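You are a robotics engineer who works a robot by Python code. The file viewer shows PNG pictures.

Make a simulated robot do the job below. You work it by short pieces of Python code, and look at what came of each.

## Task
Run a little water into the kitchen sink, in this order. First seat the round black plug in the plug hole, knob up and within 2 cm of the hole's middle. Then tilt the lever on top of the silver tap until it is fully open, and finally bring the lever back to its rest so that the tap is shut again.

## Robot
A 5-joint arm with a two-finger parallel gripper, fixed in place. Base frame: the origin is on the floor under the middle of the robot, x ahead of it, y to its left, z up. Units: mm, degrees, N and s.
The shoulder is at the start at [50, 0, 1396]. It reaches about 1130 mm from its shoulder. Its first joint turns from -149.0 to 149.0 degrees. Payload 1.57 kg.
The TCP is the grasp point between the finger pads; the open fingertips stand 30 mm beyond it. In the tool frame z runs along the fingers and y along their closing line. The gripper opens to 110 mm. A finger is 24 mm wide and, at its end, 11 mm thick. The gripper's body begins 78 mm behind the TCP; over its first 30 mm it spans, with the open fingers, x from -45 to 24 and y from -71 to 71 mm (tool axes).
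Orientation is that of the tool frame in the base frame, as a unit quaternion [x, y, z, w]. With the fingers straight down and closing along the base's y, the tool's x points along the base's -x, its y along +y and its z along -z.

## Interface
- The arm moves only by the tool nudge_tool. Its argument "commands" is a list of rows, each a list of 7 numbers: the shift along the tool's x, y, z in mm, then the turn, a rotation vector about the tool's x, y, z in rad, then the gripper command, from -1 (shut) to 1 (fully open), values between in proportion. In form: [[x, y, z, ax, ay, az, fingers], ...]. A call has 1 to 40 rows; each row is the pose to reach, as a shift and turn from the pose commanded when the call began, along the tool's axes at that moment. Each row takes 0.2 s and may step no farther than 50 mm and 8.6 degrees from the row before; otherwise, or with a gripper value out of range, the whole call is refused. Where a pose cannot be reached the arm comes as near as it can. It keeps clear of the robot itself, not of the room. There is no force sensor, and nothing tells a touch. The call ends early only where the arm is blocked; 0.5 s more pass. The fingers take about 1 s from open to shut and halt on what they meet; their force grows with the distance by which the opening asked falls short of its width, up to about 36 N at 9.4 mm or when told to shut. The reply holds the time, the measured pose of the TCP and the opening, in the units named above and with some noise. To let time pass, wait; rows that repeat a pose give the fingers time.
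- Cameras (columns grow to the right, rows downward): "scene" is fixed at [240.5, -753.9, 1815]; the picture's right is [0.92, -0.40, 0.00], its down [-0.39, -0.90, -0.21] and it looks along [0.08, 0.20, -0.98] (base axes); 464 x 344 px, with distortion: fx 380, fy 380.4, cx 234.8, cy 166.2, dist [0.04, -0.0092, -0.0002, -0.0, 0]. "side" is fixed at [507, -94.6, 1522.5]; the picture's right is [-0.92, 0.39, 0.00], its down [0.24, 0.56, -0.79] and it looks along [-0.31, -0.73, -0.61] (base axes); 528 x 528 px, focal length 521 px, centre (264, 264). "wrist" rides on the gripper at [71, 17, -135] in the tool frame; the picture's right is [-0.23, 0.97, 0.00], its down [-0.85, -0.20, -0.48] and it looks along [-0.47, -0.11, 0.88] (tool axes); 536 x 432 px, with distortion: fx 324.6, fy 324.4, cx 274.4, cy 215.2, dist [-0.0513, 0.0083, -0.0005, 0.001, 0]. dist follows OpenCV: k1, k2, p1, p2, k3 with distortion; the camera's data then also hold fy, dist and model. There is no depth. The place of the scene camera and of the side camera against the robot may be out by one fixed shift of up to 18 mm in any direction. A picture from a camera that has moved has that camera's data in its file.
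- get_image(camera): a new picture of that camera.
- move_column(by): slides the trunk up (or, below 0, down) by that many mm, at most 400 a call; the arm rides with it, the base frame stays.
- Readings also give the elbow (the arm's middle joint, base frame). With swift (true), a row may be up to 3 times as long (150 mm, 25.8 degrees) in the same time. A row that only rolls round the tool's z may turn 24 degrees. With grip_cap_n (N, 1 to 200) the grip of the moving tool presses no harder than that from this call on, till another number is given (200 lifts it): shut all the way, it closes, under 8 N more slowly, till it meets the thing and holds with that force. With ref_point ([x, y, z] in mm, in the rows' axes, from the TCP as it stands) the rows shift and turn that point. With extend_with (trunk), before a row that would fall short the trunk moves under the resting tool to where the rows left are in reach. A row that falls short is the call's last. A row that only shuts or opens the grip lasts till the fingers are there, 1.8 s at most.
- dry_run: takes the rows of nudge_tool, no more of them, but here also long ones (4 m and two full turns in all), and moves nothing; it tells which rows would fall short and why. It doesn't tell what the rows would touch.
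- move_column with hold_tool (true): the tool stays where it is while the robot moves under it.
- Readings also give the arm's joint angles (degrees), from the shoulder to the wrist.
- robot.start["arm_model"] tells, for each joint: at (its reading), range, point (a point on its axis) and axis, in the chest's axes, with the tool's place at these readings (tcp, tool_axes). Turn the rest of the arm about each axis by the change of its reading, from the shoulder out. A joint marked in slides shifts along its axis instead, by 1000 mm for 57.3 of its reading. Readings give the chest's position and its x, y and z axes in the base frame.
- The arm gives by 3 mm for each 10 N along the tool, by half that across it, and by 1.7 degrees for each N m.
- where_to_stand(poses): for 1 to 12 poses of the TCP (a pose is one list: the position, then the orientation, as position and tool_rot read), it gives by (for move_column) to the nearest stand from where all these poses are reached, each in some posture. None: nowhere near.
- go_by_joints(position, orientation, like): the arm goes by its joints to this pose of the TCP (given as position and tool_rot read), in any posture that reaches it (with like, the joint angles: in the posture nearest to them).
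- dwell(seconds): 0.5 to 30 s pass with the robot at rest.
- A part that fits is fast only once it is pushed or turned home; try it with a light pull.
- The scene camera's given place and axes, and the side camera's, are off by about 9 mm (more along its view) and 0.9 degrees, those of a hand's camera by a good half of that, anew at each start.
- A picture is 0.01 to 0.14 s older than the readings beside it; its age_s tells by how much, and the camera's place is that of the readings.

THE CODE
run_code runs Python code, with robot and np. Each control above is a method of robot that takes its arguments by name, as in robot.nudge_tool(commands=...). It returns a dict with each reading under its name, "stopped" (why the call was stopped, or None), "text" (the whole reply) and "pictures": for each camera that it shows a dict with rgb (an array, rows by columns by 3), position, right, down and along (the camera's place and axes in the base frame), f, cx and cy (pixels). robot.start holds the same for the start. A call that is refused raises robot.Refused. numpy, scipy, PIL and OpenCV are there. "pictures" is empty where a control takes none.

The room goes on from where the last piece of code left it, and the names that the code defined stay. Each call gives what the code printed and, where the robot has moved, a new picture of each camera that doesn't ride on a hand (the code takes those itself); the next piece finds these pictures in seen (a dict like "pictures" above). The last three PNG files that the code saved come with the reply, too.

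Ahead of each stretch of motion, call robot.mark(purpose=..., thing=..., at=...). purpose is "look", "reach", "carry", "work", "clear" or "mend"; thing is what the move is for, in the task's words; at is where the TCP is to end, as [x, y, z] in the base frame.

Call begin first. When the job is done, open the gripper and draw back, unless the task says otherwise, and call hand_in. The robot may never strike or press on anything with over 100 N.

Request:
begin()

```text
The code runs in /workdir/runs/start0.
clock: 0.0
position: [-44.5, -586.9, 1158.2]
tool_rot: [0.0, 1.0, 0.0, 0.0]
finger_gap: 110.1
joint angles: [99.1, 0.0, 0.0, 4.3, 0.0, -90.0, -99.1]
elbow: [-25.4, -490.3, 1391.9]
trunk travel left (down, up): [-891.0, 79.0]
chest position: [-0.4, -0.1, 1395.3]
chest axes: [[1.0, 0.0, 0.0003], [0.0, 1.0, 0.0], [-0.0003, 0.0, 1.0]]
at 0 s; pictures: scene, side
```

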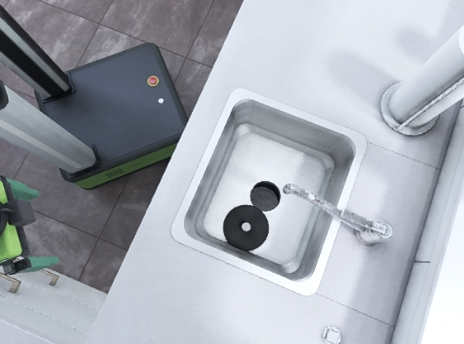

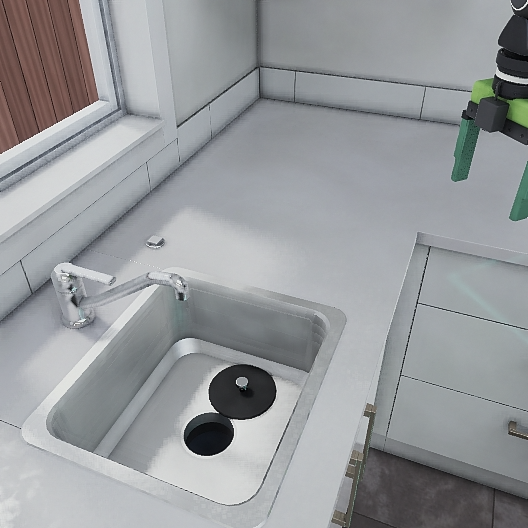

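```python
import numpy as np, cv2
from PIL import Image
s=robot.start
for k,v in s.items():
    if k!='pictures': print(k,v)
for k,p in s['pictures'].items():
    print(k,{a:b for a,b in p.items() if a!='rgb'})
def save(p,name,box=None,sc=3):
    im=p['rgb'] if isinstance(p,dict) else p
    im=Image.fromarray(np.asarray(im).astype(np.uint8))
    if box: im=im.crop(box)
    im=im.resize((int(im.width*sc),int(im.height*sc)),Image.BICUBIC); im.save(name)
save(s['pictures']['scene'],'a.png',(160,80,420,320),4)
save(s['pictures']['side'],'b.png',(20,220,360,528),3)
w=robot.get_image(camera='wrist')
print({a:b for a,b in w['pictures']['wrist'].items() if a!='rgb'})
save(w['pictures']['wrist'],'c.png',None,2)
```

```text
stopped None
text clock: 0.0
position: [-44.5, -586.9, 1158.2]
tool_rot: [0.0, 1.0, 0.0, 0.0]
finger_gap: 110.1
joint angles: [99.1, 0.0, 0.0, 4.3, 0.0, -90.0, -99.1]
elbow: [-25.4, -490.3, 1391.9]
trunk travel left (down, up): [-891.0, 79.0]
chest position: [-0.4, -0.1, 1395.3]
chest axes: [[1.0, 0.0, 0.0003], [0.0, 1.0, 0.0], [-0.0003, 0.0, 1.0]]
clock 0.0
position [-44.5, -586.9, 1158.2]
tool_rot [0.0, 1.0, 0.0, 0.0]
finger_gap 110.1
joint angles [99.1, 0.0, 0.0, 4.3, 0.0, -90.0, -99.1]
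elbow [-25.4, -490.3, 1391.9]
trunk travel left (down, up) [-891.0, 79.0]
chest position [-0.4, -0.1, 1395.3]
chest axes [[1.0, 0.0, 0.0003], [0.0, 1.0, 0.0], [-0.0003, 0.0, 1.0]]
arm_model {'at': [99.06, 0.0, 0.0, 4.32, 0.0, -90.0, -99.06], 'range': [[-147.0, 147.0], [0.0, 0.0], [0.0, 0.0], [0.0, 22.0], [-164.0, 164.0], [-115.0, 115.0], [-172.0, 172.0]], 'point': [[50.3, 0.0, -109.9], [50.4, 0.0, 0.1], [-12.6, -395.0, 0.2], [-27.7, -489.3, 0.2], [-27.7, -489.3, 0.2], [-43.4, -588.0, 0.2], [-43.4, -588.0, -64.8]], 'axis': [[-0.0003, 0.0, -1.0], [0.0, 0.0, 0.0], [0.0, 0.0, 0.0], [-0.1575, -0.9875, 0.0001], [-0.1575, -0.9875, 0.0001], [-0.9875, 0.1575, 0.0003], [-0.0003, 0.0, -1.0]], 'slides': [False, False, False, True, False, False, False], 'tcp': [-43.5, -588.0, -237.8], 'tool_axes': [[-1.0, 0.0, 0.0003], [0.0001, 1.0, 0.0], [-0.0003, 0.0, -1.0]]}
scene {'position': array([ 240.5, -753.9, 1815. ]), 'right': array([ 0.9187, -0.395 ,  0.    ]), 'down': array([-0.3859, -0.8974, -0.2137]), 'along': array([ 0.0844,  0.1963, -0.9769]), 'f': 380.0, 'cx': 234.8, 'cy': 166.2, 'fy': 380.4, 'dist': array([ 0.04  , -0.0092, -0.0002, -0.    ,  0.    ]), 'model': 'radial', 'age_s': 0.09}
wrist {'position': array([-115. , -571. , 1293.1]), 'right': array([0.2268, 0.9739, 0.0014]), 'down': array([ 0.8557, -0.1999,  0.4774]), 'along': array([ 0.4652, -0.107 , -0.8787]), 'f': 324.6, 'cx': 274.4, 'cy': 215.2, 'fy': 324.4, 'dist': array([-0.0513,  0.0083, -0.0005,  0.001 ,  0.    ]), 'model': 'radial', 'age_s': 0.079}
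side {'position': array([ 507. ,  -94.6, 1522.5]), 'right': array([-0.9217,  0.3878,  0.    ]), 'down': array([ 0.2366,  0.5622, -0.7925]), 'along': array([-0.3074, -0.7304, -0.6099]), 'f': 520.8, 'cx': 264.0, 'cy': 264.0, 'age_s': 0.082}
{'position': array([-115. , -571. , 1293.1]), 'right': array([0.2268, 0.9739, 0.0014]), 'down': array([ 0.8557, -0.1999,  0.4774]), 'along': array([ 0.4652, -0.107 , -0.8787]), 'f': 324.6, 'cx': 274.4, 'cy': 215.2, 'fy': 324.4, 'dist': array([-0.0513,  0.0083, -0.0005,  0.001 ,  0.    ]), 'model': 'radial', 'age_s': 0.079}
at 0 s; pictures: a.png, b.png, c.png
```

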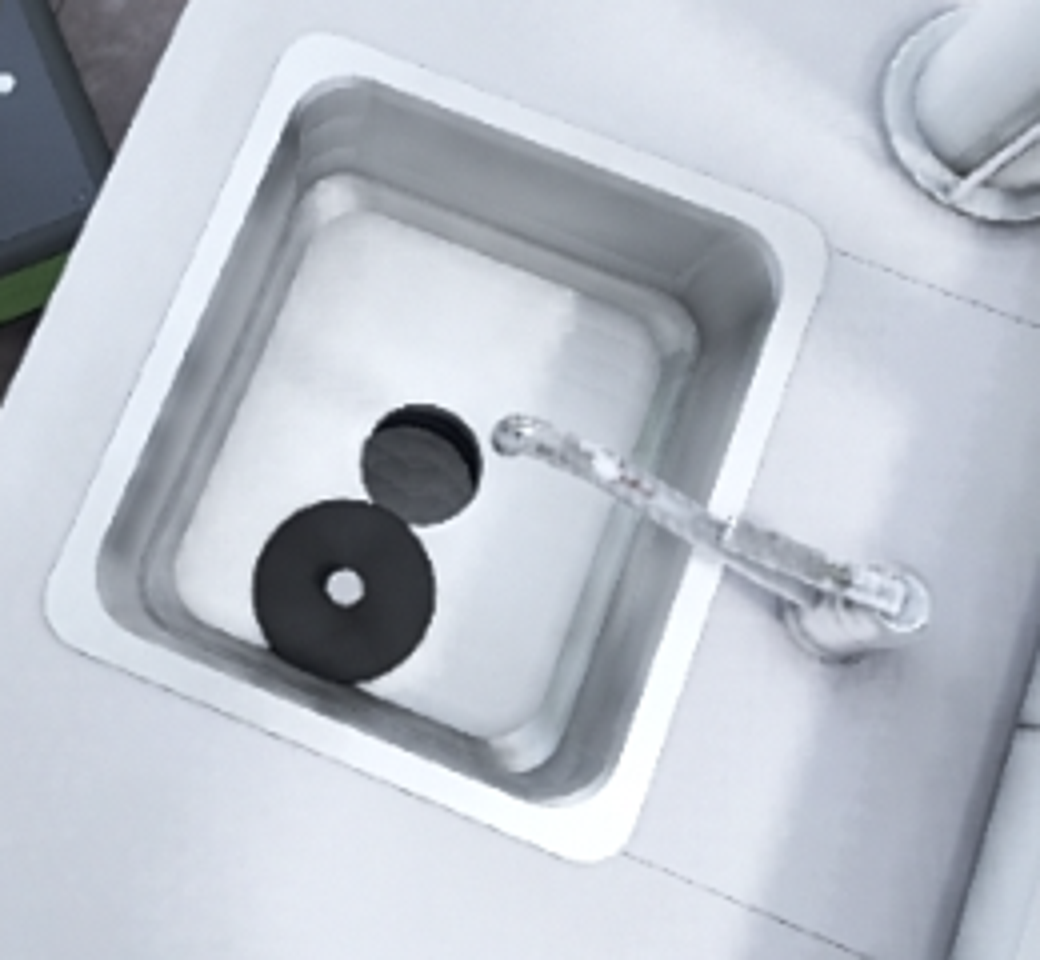

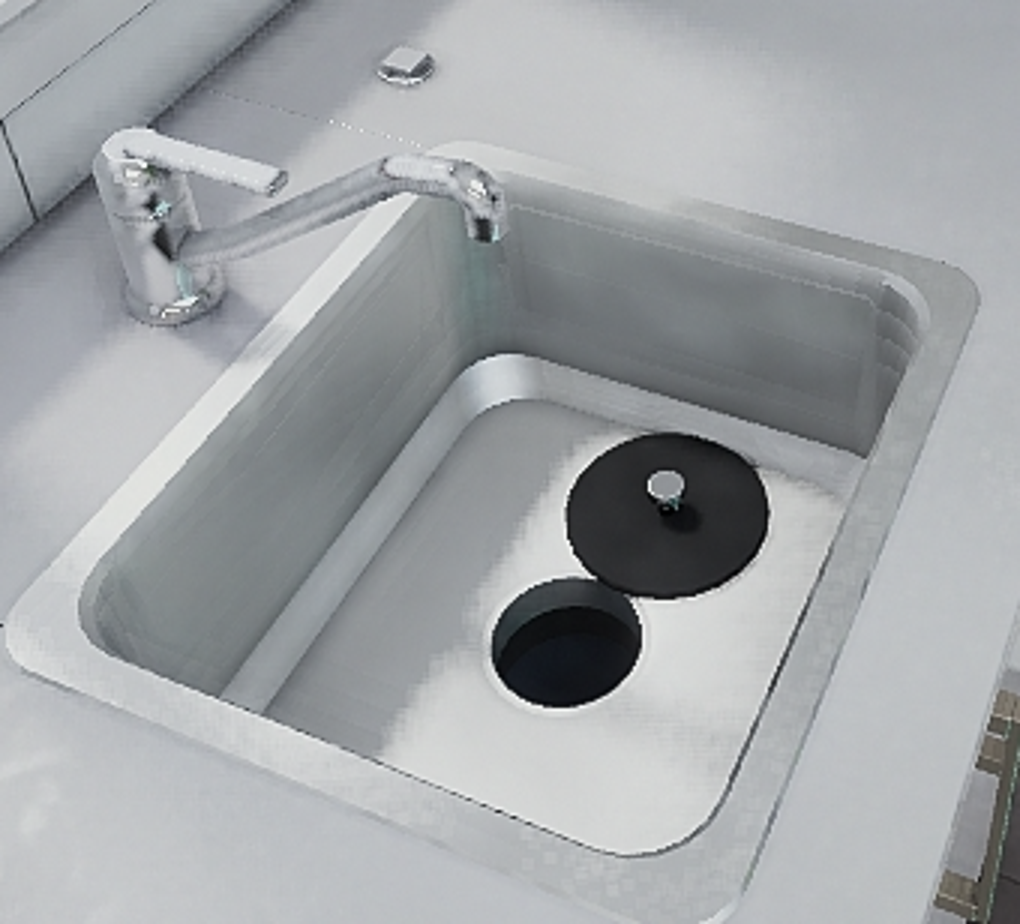

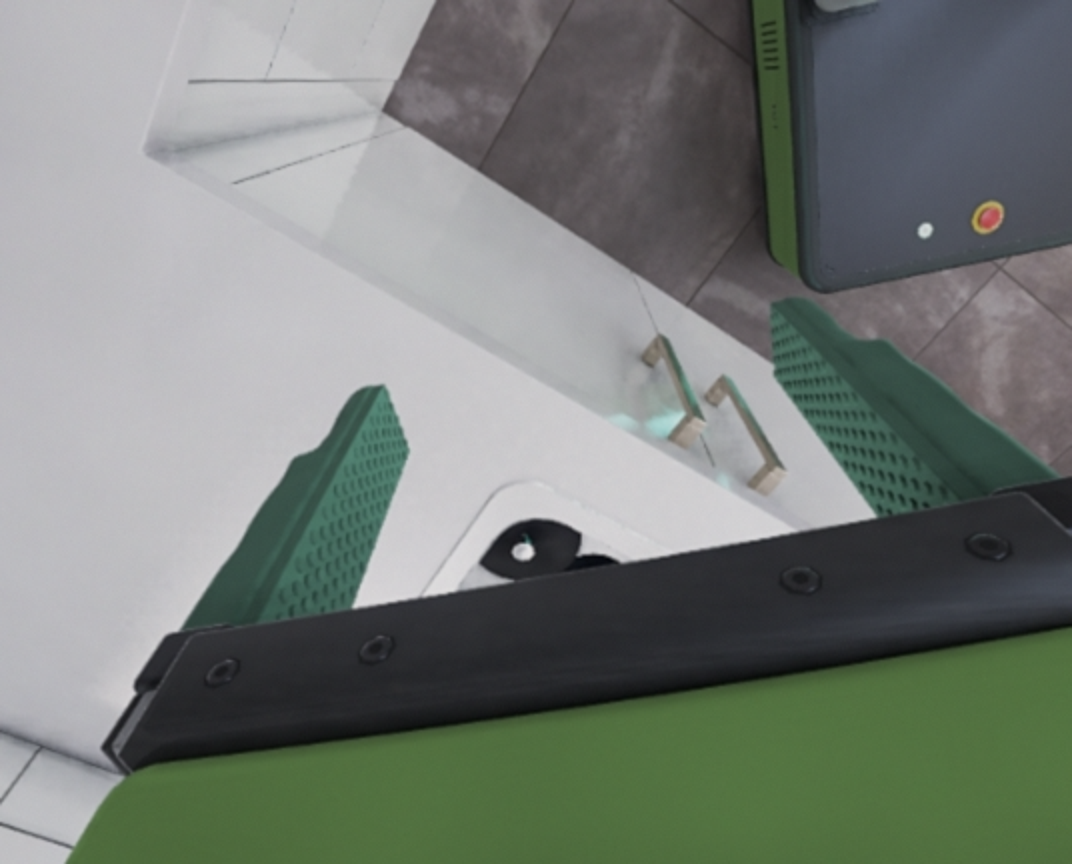

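```python
from scipy.spatial.transform import Rotation as Rot
def Kd(p):
    K=np.array([[p['f'],0,p['cx']],[0,p.get('fy',p['f']),p['cy']],[0,0,1.]])
    d=np.array(p.get('dist',np.zeros(5)),float)
    return K,d
def Rc(p): return np.array([p['right'],p['down'],p['along']],float)
def ray(p,uv):
    K,d=Kd(p)
    x=cv2.undistortPoints(np.array([[uv]],float),K,d)[0,0]
    v=Rc(p).T@np.array([x[0],x[1],1.]); return np.array(p['position'],float),v/np.linalg.norm(v)
def proj(p,X):
    K,d=Kd(p); X=np.atleast_2d(np.array(X,float))
    Y=(X-p['position'])@Rc(p).T
    return cv2.projectPoints(Y,np.zeros(3),np.zeros(3),K,d)[0][:,0]
def tri(*obs):
    A=np.zeros((3,3));b=np.zeros(3);rs=[]
    for p,uv in obs:
        o,v=ray(p,uv);M=np.eye(3)-np.outer(v,v);A+=M;b+=M@o;rs.append((o,M))
    X=np.linalg.solve(A,b)
    return X.round(1),[round(float(np.linalg.norm(M@(X-o))),1) for o,M in rs]
def onz(p,uv,z):
    o,v=ray(p,uv);return (o+v*(z-o[2])/v[2]).round(1)
S0=s['pictures']['scene'];D0=s['pictures']['side'];W0=w['pictures']['wrist']
a=lambda x,y:((x+.5)/4+160-.5,(y+.5)/4+80-.5)
b=lambda x,y:((x+.5)/3+20-.5,(y+.5)/3+220-.5)
c=lambda x,y:((x+.5)/2-.5,(y+.5)/2-.5)
print('knob',tri((S0,a(344,587)),(D0,b(666,485))), tri((S0,a(344,587)),(D0,b(666,485)),(W0,c(523,551))))
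print('plug',tri((S0,a(344,591)),(D0,b(667,515))))
print('hole',tri((S0,a(421,464)),(D0,b(566,642))))
print('spout tip',tri((S0,a(512,436)),(D0,b(486,225))))
print('lever tip',tri((S0,a(727,537)),(D0,b(277,180))))
print('tap top',tri((S0,a(897,595)),(D0,b(130,145))))
print('tap base',tri((S0,a(828,615)),(D0,b(175,290))))
print('button',tri((S0,(332.5,335)),(D0,b(405,62))))
print('rim corner',tri((S0,a(52,625)),(D0,b(972,275))),tri((S0,a(820,220)),(D0,b(10,650))))
save(S0,'a.png',(320,185,410,265),10)
save(D0,'b.png',(40,245,200,345),7)
save(D0,'c.png',(170,350,290,470),8)
```

```text
knob (array([ 293.9, -708.3,  742.1]), [0.8, 0.8]) (array([ 297.3, -701.1,  755.4]), [8.9, 2.4, 7.4])
plug (array([ 293.9, -709.5,  711.3]), [0.5, 0.5])
hole (array([ 382.8, -647.4,  707.2]), [0.4, 0.4])
spout tip (array([ 393.1, -682.1, 1014.3]), [0.5, 0.5])
lever tip (array([ 479.9, -775.5,  999.8]), [1.4, 1.4])
tap top (array([ 548.2, -837.6,  999.2]), [1.4, 1.4])
tap base (array([ 547.6, -843.6,  885.9]), [1.6, 1.6])
button (array([  369.5, -1011.3,   893.8]), [1.1, 1.1])
rim corner (array([ 115.8, -665.5,  895. ]), [1.6, 1.6]) (array([ 652.5, -622.1,  888.2]), [2.0, 2.0])
at 0 s; pictures: a.png, b.png, c.png
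```

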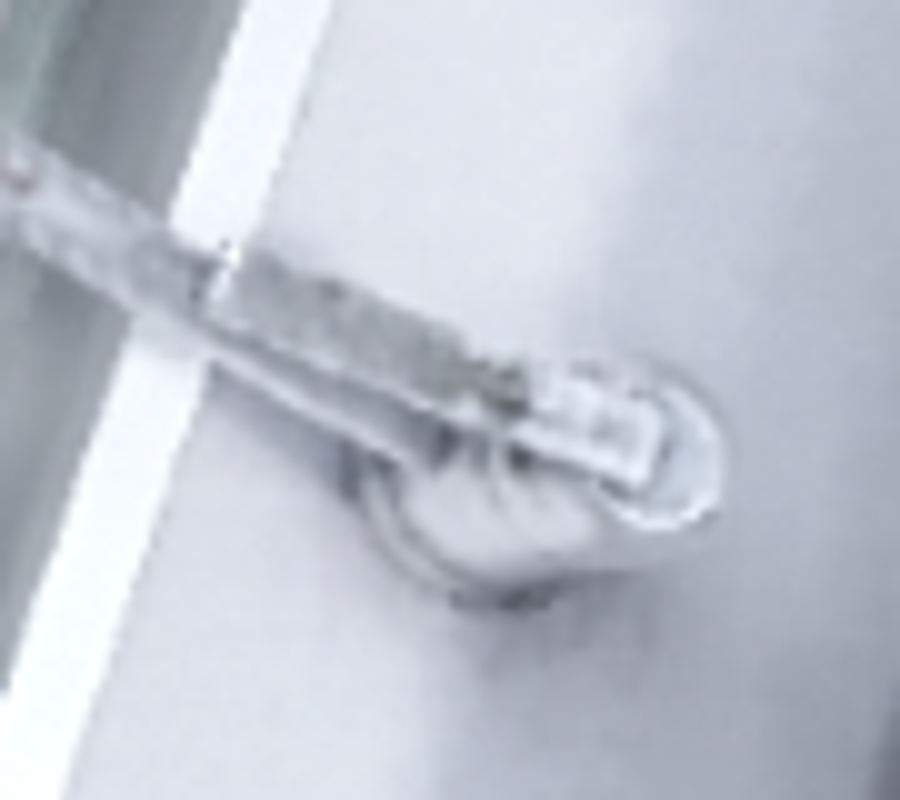

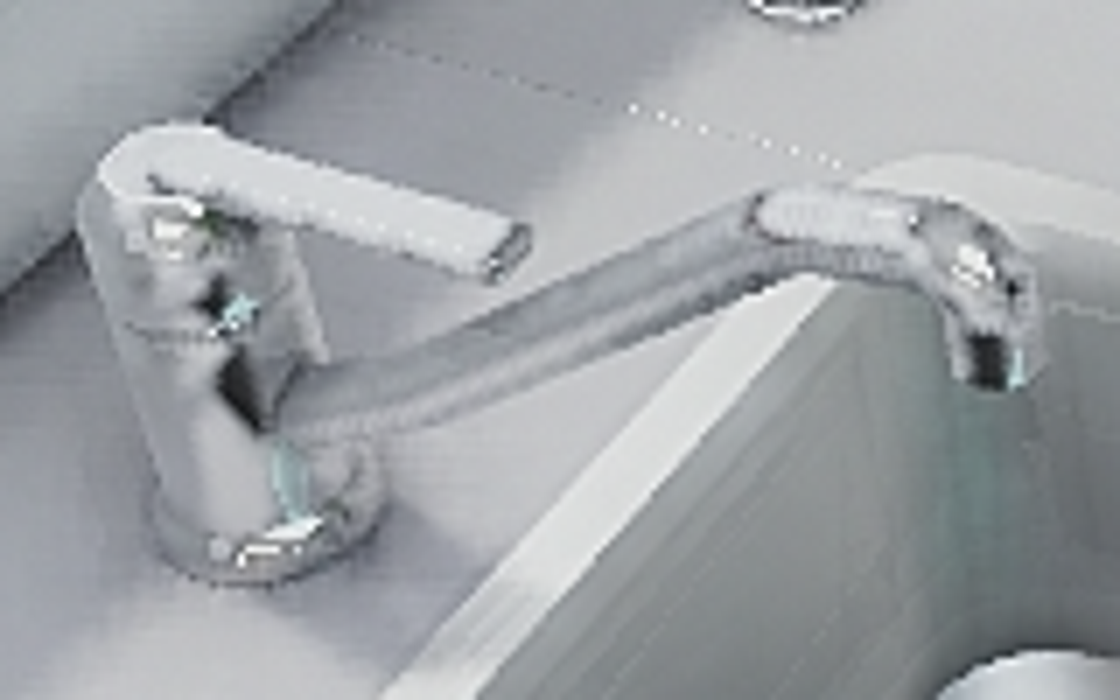

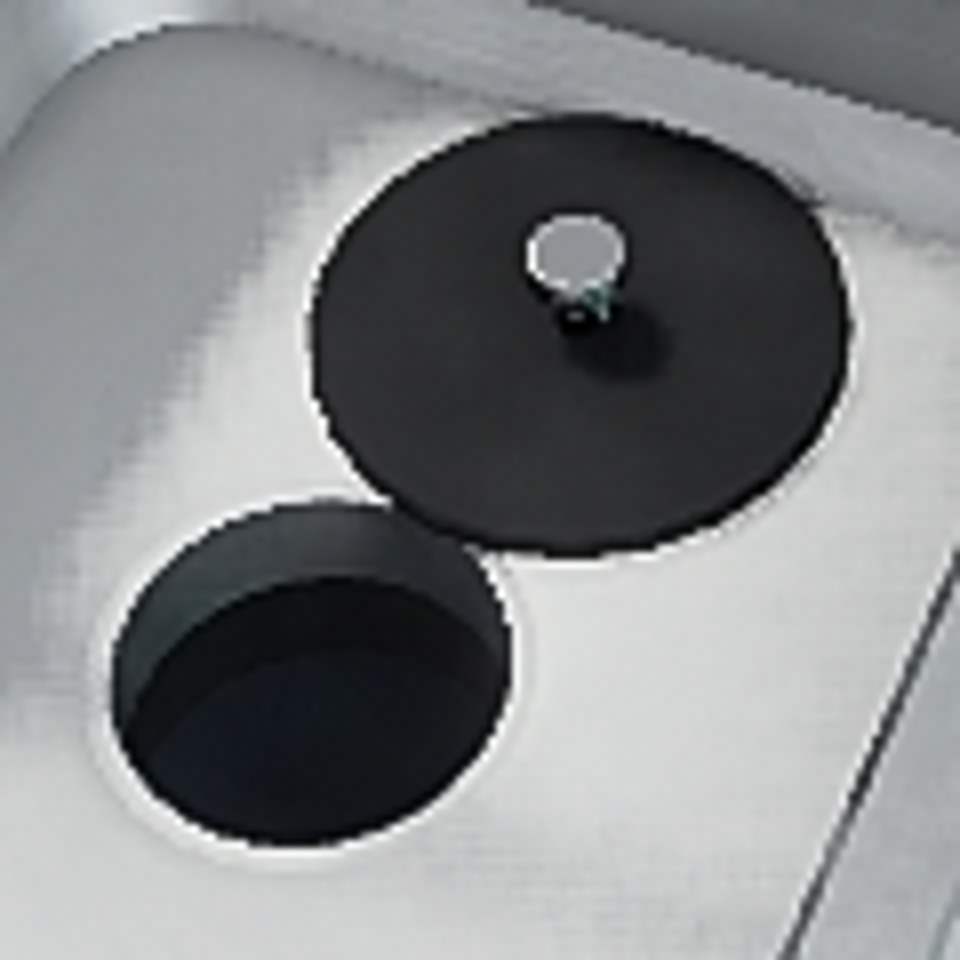

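```python
print(robot.dry_run(commands=[[0,0,20,0,0,0,1],[0,0,50,0,0,0,1],[0,0,100,0,0,0,1],[0,0,200,0,0,0,1],[0,0,400,0,0,0,1]])['text'])
print(robot.dry_run(commands=[[0,0,-20,0,0,0,1],[0,0,-50,0,0,0,1],[0,0,-70,0,0,0,1]])['text'])
print(robot.dry_run(commands=[[-338,-50,0,0,0,1.57,1]])['text'])
# rectified top view at rim height
def ortho(p,z,x0,x1,y0,y1,sc=1.6):
    xs=np.arange(x0,x1,1/sc);ys=np.arange(y1,y0,-1/sc)
    X,Y=np.meshgrid(xs,ys);P=np.stack([X.ravel(),Y.ravel(),np.full(X.size,z)],1)
    uv=proj(p,P).reshape(X.shape+(2,)).astype(np.float32)
    im=cv2.remap(np.asarray(p['rgb']).astype(np.uint8),uv[...,0],uv[...,1],cv2.INTER_CUBIC)
    for x in range(int(np.ceil(x0/50)*50),x1,50):
        cv2.line(im,(int((x-x0)*sc),0),(int((x-x0)*sc),im.shape[0]),(255,0,0),1);cv2.putText(im,str(x),(int((x-x0)*sc)+2,12),0,.4,(0,0,255))
    for y in range(int(np.ceil(y0/50)*50),y1,50):
        cv2.line(im,(0,int((y1-y)*sc)),(im.shape[1],int((y1-y)*sc)),(255,0,0),1);cv2.putText(im,str(y),(2,int((y1-y)*sc)-2),0,.4,(0,0,255))
    return im
Image.fromarray(ortho(S0,890,50,750,-1000,-300,1.4)).save('a.png')
save(D0,'b.png',(428,0,528,240),4)
save(S0,'c.png',(0,0,200,344),3)
```

```text
would fall short: row 1, 2, 3, 4, 5 (row 1: the arm can't take that pose from this posture; short by 20.0 mm and 0.0 degrees; the last pose is in reach with the trunk moved by -400.0 mm; with extend_with the robot looks for a place from which the rows are in reach)
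would fall short: row 1, 2, 3 (row 1: the arm can't take that pose from this posture; short by 20.0 mm and 0.0 degrees; no clear posture reaches the last pose from here; with extend_with the robot looks for a place from which the rows are in reach)
every row is in reach
at 0 s; pictures: scene, side, a.png, b.png, c.png
```

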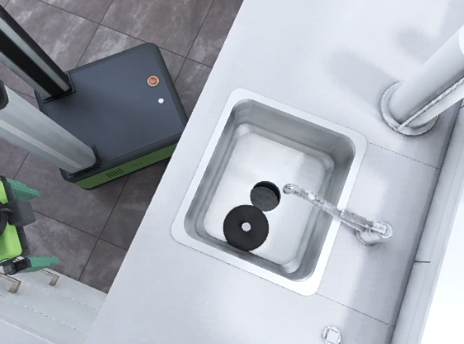

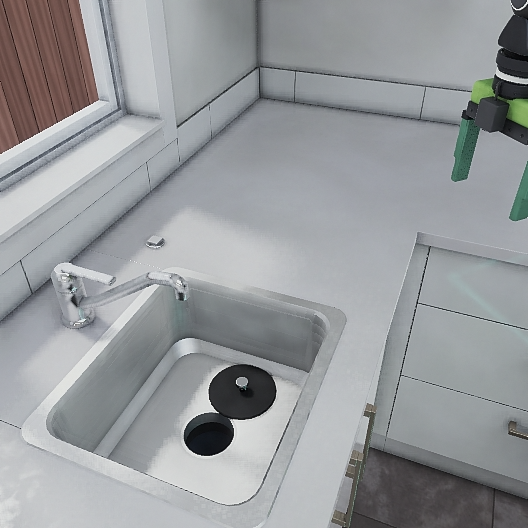

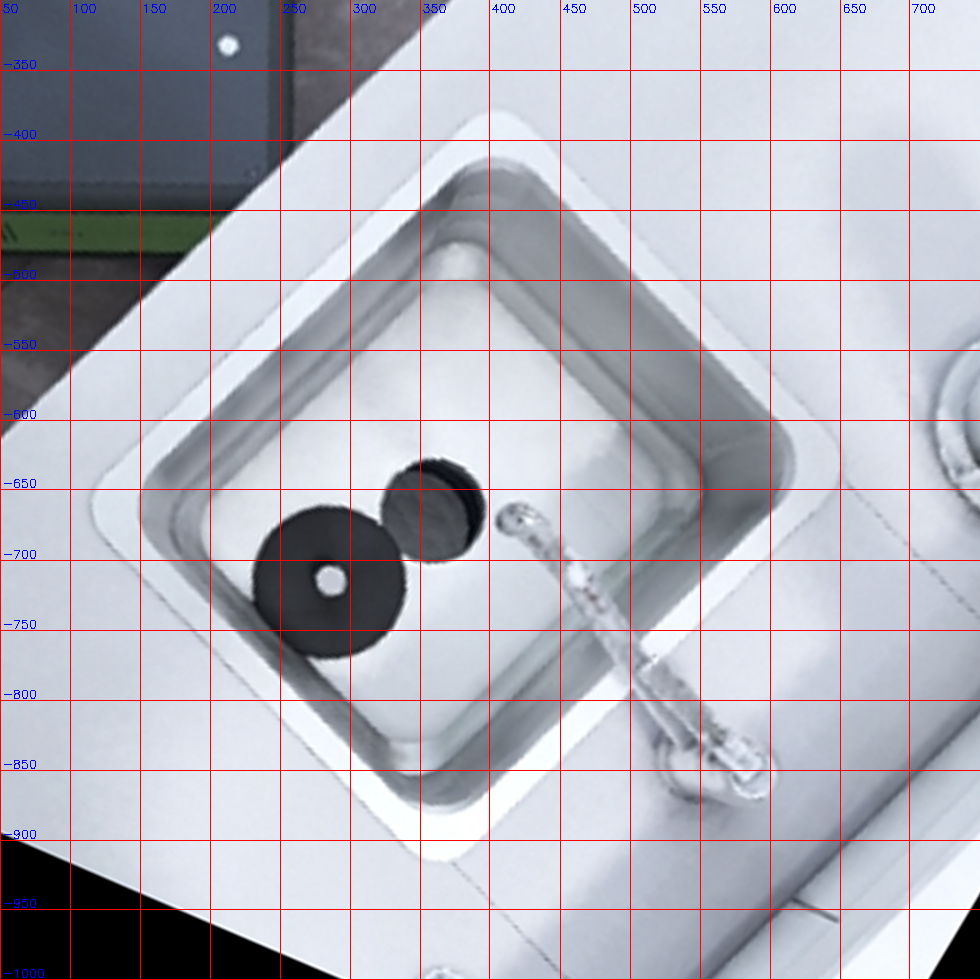

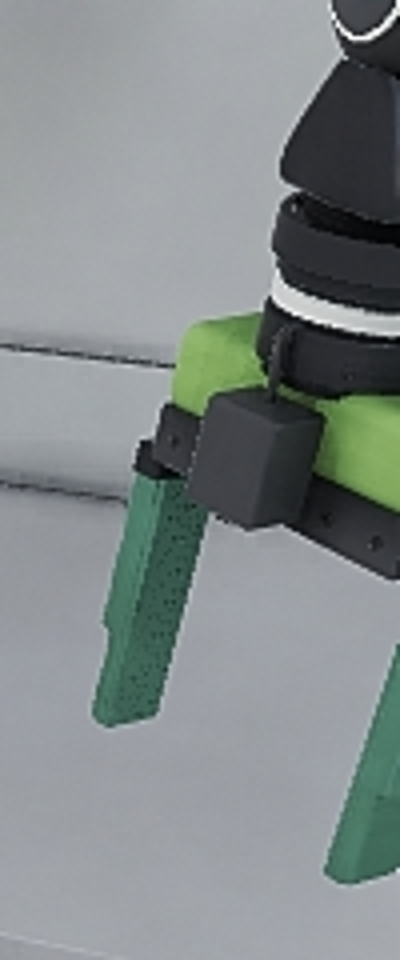

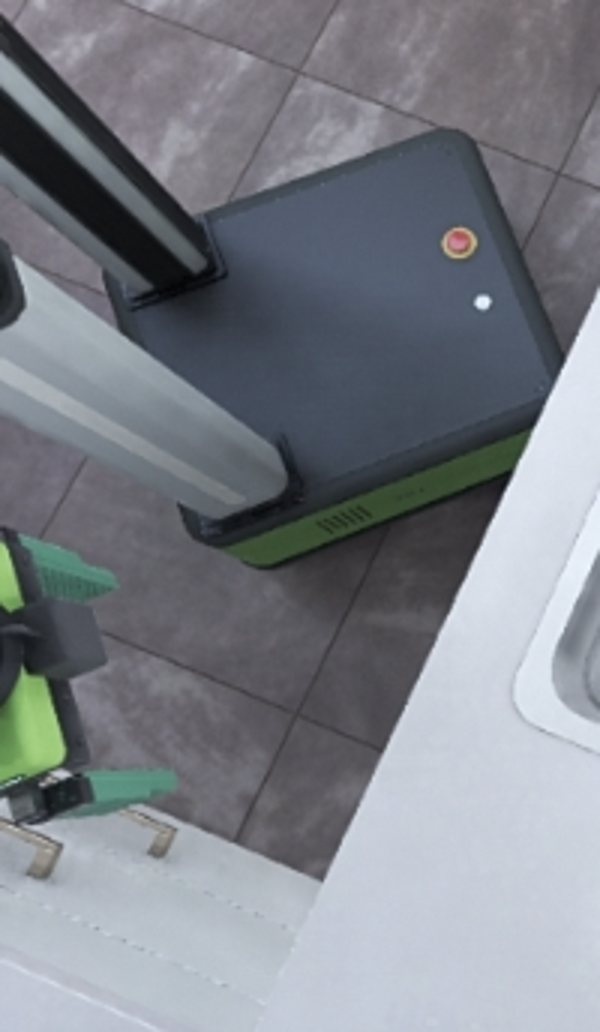

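```python
L=238.0
def ori(psi,tilt,tdir=None):
    # tool x towards yaw psi, wrist leaning towards yaw tdir
    if tdir is None: tdir=psi
    p=np.radians(psi);x=np.array([np.cos(p),np.sin(p),0]);z=np.array([0,0,-1.]);y=np.cross(z,x)
    R0=Rot.from_matrix(np.stack([x,y,z],1))
    t=np.radians(tdir);ax=np.cross([0,0,1.],[np.cos(t),np.sin(t),0])
    return Rot.from_rotvec(ax*np.radians(tilt))*R0
cmd={'p':np.array(s['position'],float),'R':Rot.from_quat(s['tool_rot']),'g':1.0}
def gv(mm): return float(np.clip(mm/55.-1,-1,1))
def wz(): return cmd['p'][2]-L*cmd['R'].as_matrix()[2,2]
def rows_of(poses):
    out=[]
    for p,R,g in poses:
        out.append([*map(float,cmd['R'].inv().apply(p-cmd['p'])),*map(float,(cmd['R'].inv()*R).as_rotvec()),float(g)])
    return out
def ease(n): 
    t=np.arange(1,n+1)/n; return 0.5*t+0.5*(3*t**2-2*t**3) if n<4 else 0.3*t+0.7*(3*t**2-2*t**3)
def line(xy,R1,g1,n):
    z0=wz();ps=[];dr=(R1*cmd['R'].inv()).as_rotvec()
    for t in ease(n):
        R=Rot.from_rotvec(dr*t)*cmd['R'];p=np.zeros(3);p[:2]=cmd['p'][:2]+t*(np.array(xy)-cmd['p'][:2]);p[2]=z0+L*R.as_matrix()[2,2]
        ps.append((p,R,cmd['g']+(g1-cmd['g'])*t))
    return ps
def brief(r): print({k:r[k] for k in ['clock','position','tool_rot','finger_gap','joint angles','chest position','stopped'] if k in r})
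def run(ps,**kw):
    r=robot.nudge_tool(commands=rows_of(ps),**kw)
    cmd['p'],cmd['R'],cmd['g']=ps[-1][0].copy(),ps[-1][1],ps[-1][2]
    brief(r);print('cmd',cmd['p'].round(1));return r
def col(by):
    r=robot.move_column(by=float(by));cmd['p']=cmd['p']+[0,0,by];brief(r);print('cmd',cmd['p'].round(1));return r
def shot(cam): return robot.get_image(camera=cam)['pictures'][cam]
ps=line([266,-692],ori(90,15),gv(62),16)
d=robot.dry_run(commands=rows_of(ps))['text'];print(d)
if d.startswith('every'):
    robot.mark(purpose='reach',thing='round black plug',at=[294,-708,748])
    r1=run(ps)
    W1=shot('wrist');S1=shot('scene');D1=shot('side')
    save(W1,'a.png',None,2);save(S1,'b.png',None,2);save(D1,'c.png',None,2)
```

```text
every row is in reach
{'clock': 3.8, 'position': [266.2, -692.0, 1165.2], 'tool_rot': [0.701, 0.701, -0.096, 0.094], 'finger_gap': 62.1, 'joint angles': [71.0, 0.0, 0.0, 8.4, -5.2, -75.6, 19.7], 'chest position': [-0.9, 0.6, 1395.0], 'stopped': None}
cmd [ 266.  -692.  1166.3]
at 4 s; pictures: scene, side, a.png, b.png, c.png
```

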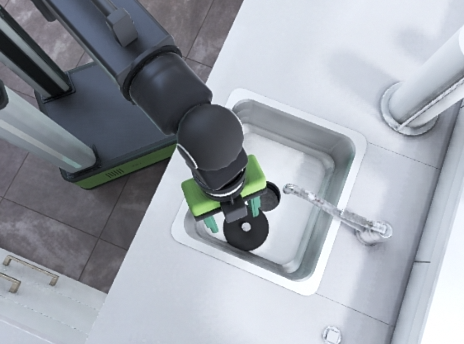

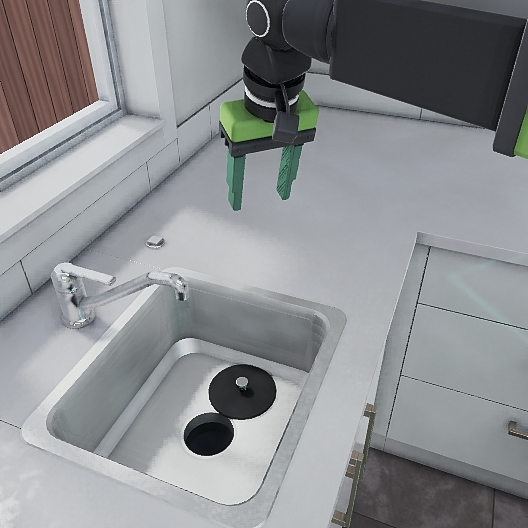

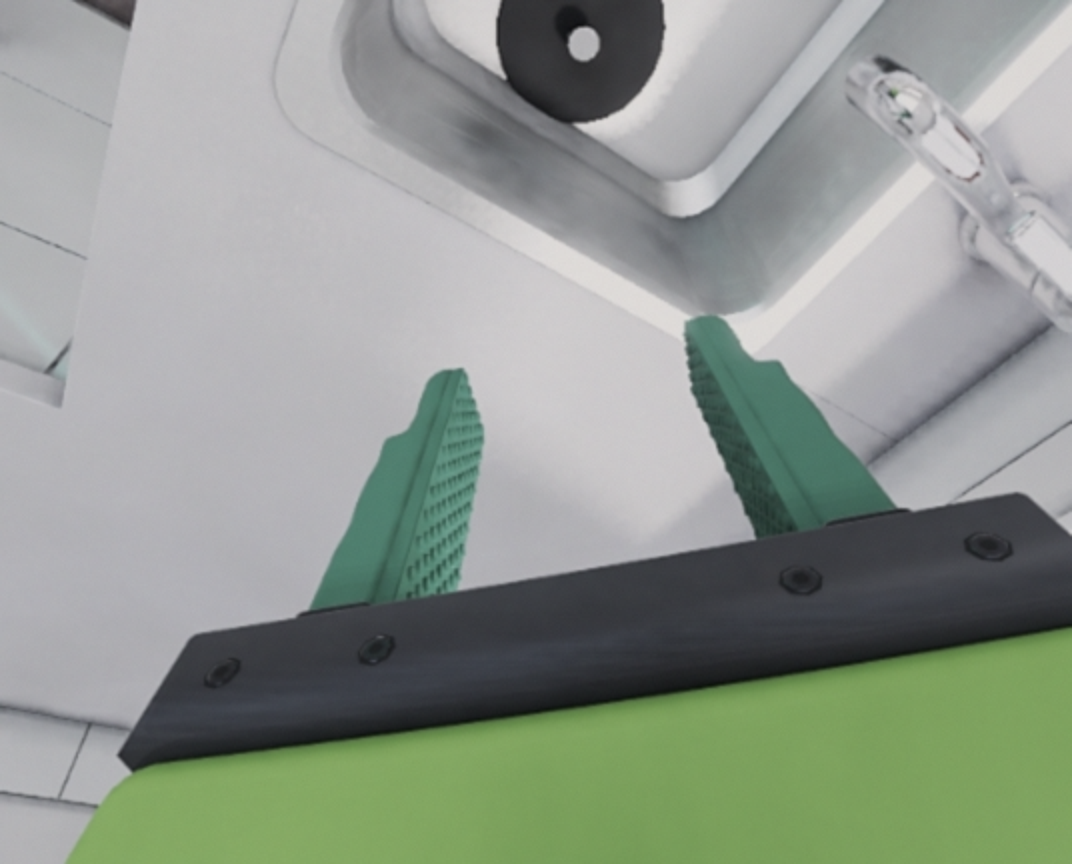

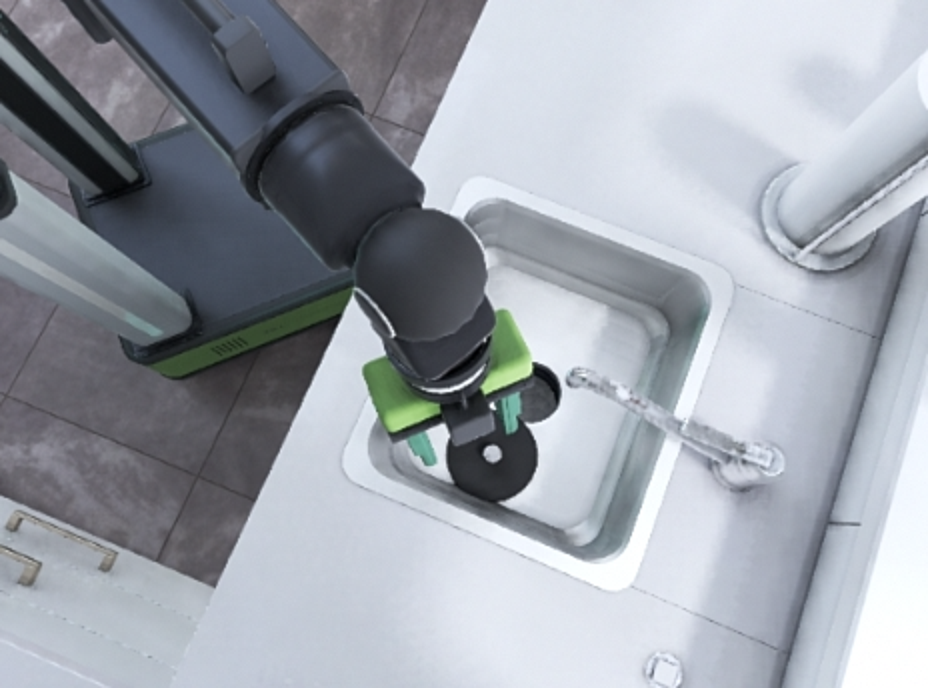

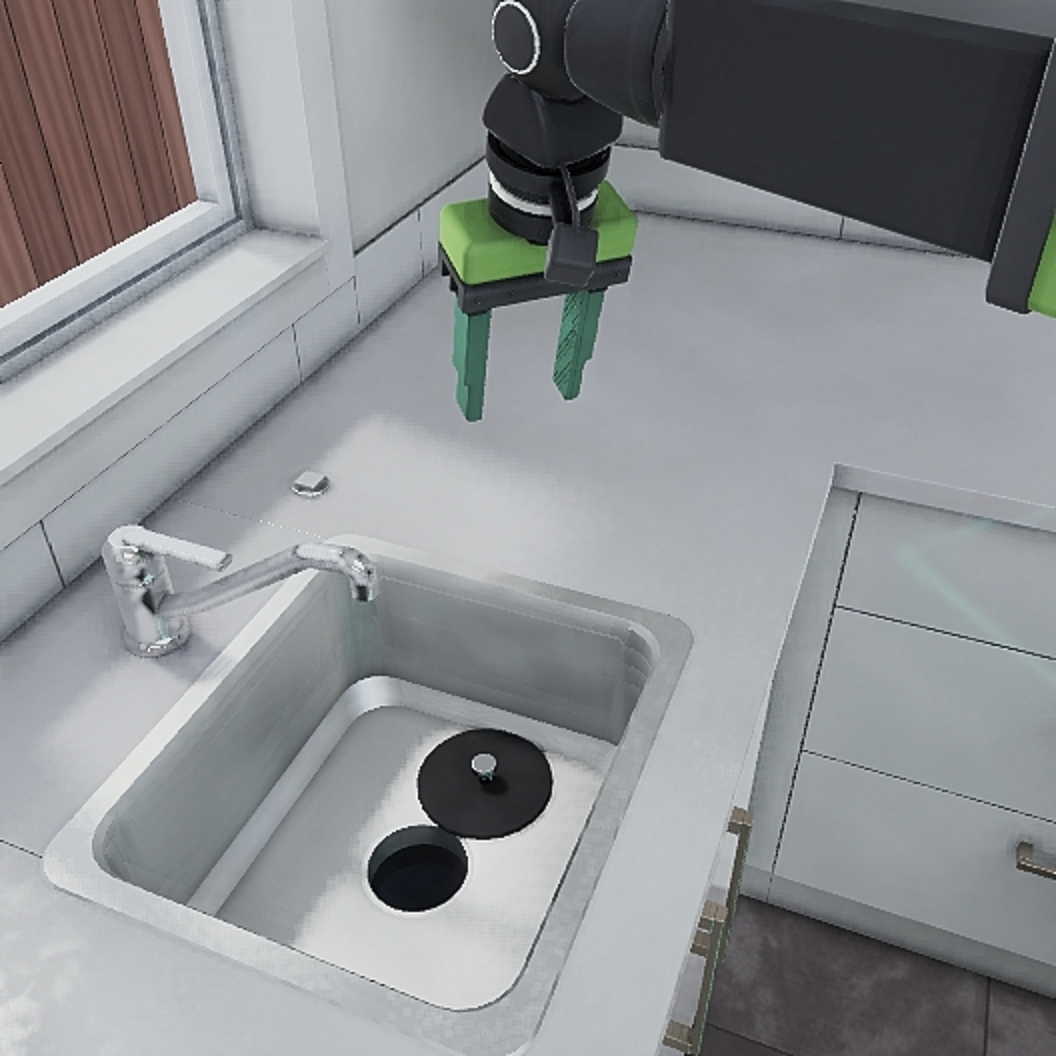

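```python
def tool_pts(r,pts): return np.array(r['position'])+Rot.from_quat(r['tool_rot']).apply(pts)
def tips(r):
    g=r['finger_gap']/2
    return tool_pts(r,[[sx*12,sy*(g+t),30] for sy in(-1,1) for t in (0,11) for sx in(-1,1)])
def overlay(p,pts,name,box,sc):
    im=Image.fromarray(np.asarray(p['rgb']).astype(np.uint8)).crop(box);im=np.array(im.resize((im.width*sc,im.height*sc),Image.BICUBIC))
    for uv in proj(p,pts):
        q=((uv-box[:2]+.5)*sc-.5);cv2.circle(im,(int(round(q[0])),int(round(q[1]))),3,(255,0,0),-1)
    Image.fromarray(im).save(name)
overlay(D1,tips(r1),'a.png',(210,110,330,230),8)
overlay(S1,tips(r1),'b.png',(180,170,280,250),10)
overlay(W1,tips(r1),'c.png',(160,130,440,300),4)
print('knob',tri((S0,a(344,587)),(D0,b(666,485)),(W1,c(584,43))), tri((W0,c(523,551)),(W1,c(584,43))),onz(W1,c(584,43),742))
# arm: intersect side rays with vertical plane beside the arm
J=np.radians(-71.0);e=np.array([np.cos(J),np.sin(J),0]);n=np.array([-np.sin(J),np.cos(J),0]);sh=np.array([50,0,1395.])
for nm,uv in [('tube front bottom',(662,157)),('tube back bottom',(990,260)),('housing bottom',(988,298)),('green',(1032,310)),('tube top',(1030,42))]:
    for off in (30,45,60):
        o,v=ray(D1,c(*uv));t=(off-(o-sh)@n)/(v@n);X=o+t*v;print(nm,off,'radial',round((X-sh)@e),'dz',round(X[2]-1395))
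for uv in [(245,160),(345,80),(355,275),(487,275)]:
    for z in (1395,1440):
        X=onz(S1,c(*uv),z);print(uv,z,round((X-sh)@e),round((X-sh)@n))
```

```text
knob (array([ 300. , -709. ,  746.8]), [7.1, 5.5, 12.3]) (array([ 311.5, -705.7,  746.7]), [7.5, 7.5]) [ 311.8 -714.4  742. ]
tube front bottom 30 radial 560 dz -30
tube front bottom 45 radial 547 dz -24
tube front bottom 60 radial 534 dz -18
tube back bottom 30 radial 397 dz -29
tube back bottom 45 radial 391 dz -22
tube back bottom 60 radial 384 dz -16
housing bottom 30 radial 394 dz -43
housing bottom 45 radial 388 dz -36
housing bottom 60 radial 381 dz -29
green 30 radial 377 dz -42
green 45 radial 371 dz -35
green 60 radial 366 dz -28
tube top 30 radial 404 dz 45
tube top 45 radial 398 dz 48
tube top 60 radial 391 dz 52
(245, 160) 1395 540 -32
(245, 160) 1440 565 -35
(345, 80) 1395 540 46
(345, 80) 1440 565 34
(355, 275) 1395 637 -30
(355, 275) 1440 652 -33
(487, 275) 1395 688 27
(487, 275) 1440 697 17
at 4 s; pictures: a.png, b.png, c.png
```

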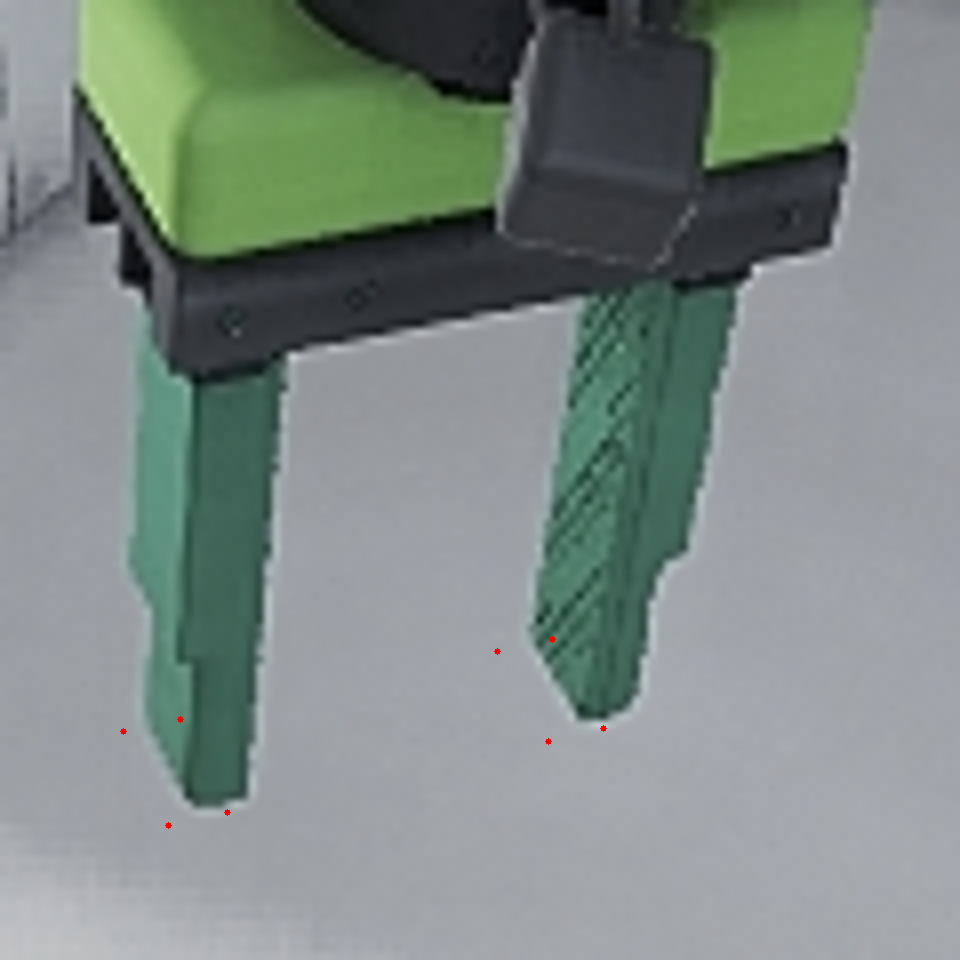

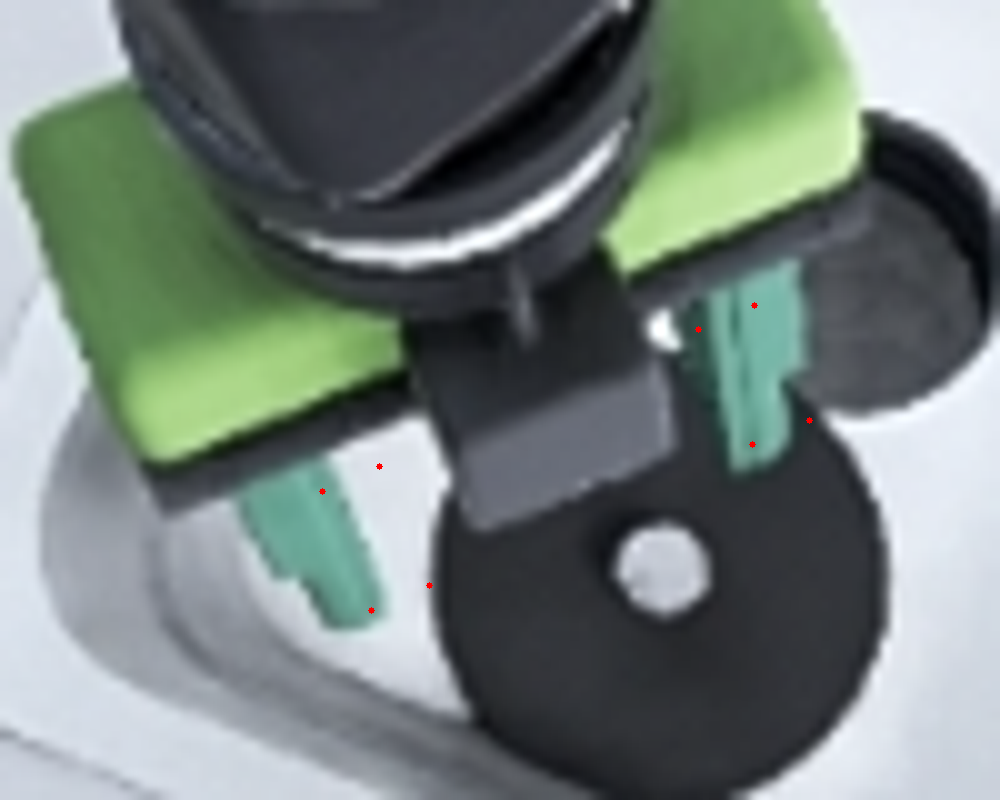

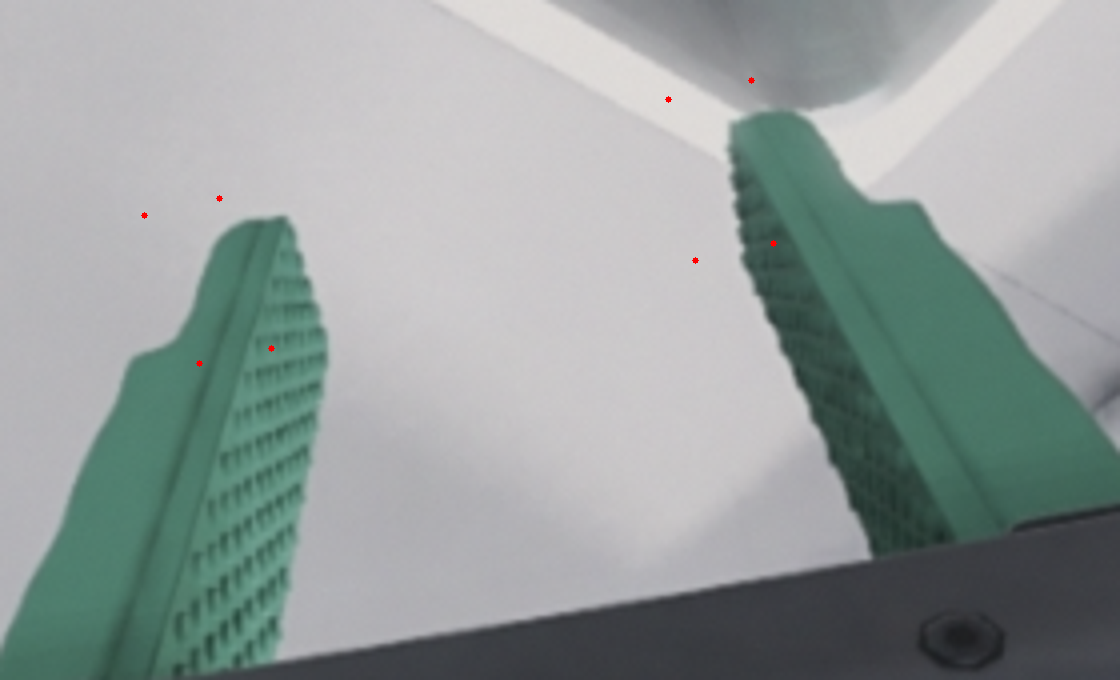

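```python
robot.mark(purpose='reach',thing='round black plug',at=[300,-708,750])
r2=col(-310)
W2=shot('wrist');S2=shot('scene');D2=shot('side')
save(W2,'a.png',None,2);save(S2,'b.png',(150,80,420,320),4);save(D2,'c.png',(100,150,528,528),2.5)
```

```text
{'clock': 7.8, 'position': [266.5, -692.1, 856.9], 'tool_rot': [0.7, 0.702, -0.093, 0.092], 'finger_gap': 62.1, 'joint angles': [71.1, 0.0, 0.0, 8.4, -5.0, -75.8, 19.5], 'chest position': [0.4, 0.2, 1085.3], 'stopped': None}
cmd [ 266.  -692.   856.3]
at 8 s; pictures: scene, side, a.png, b.png, c.png
```

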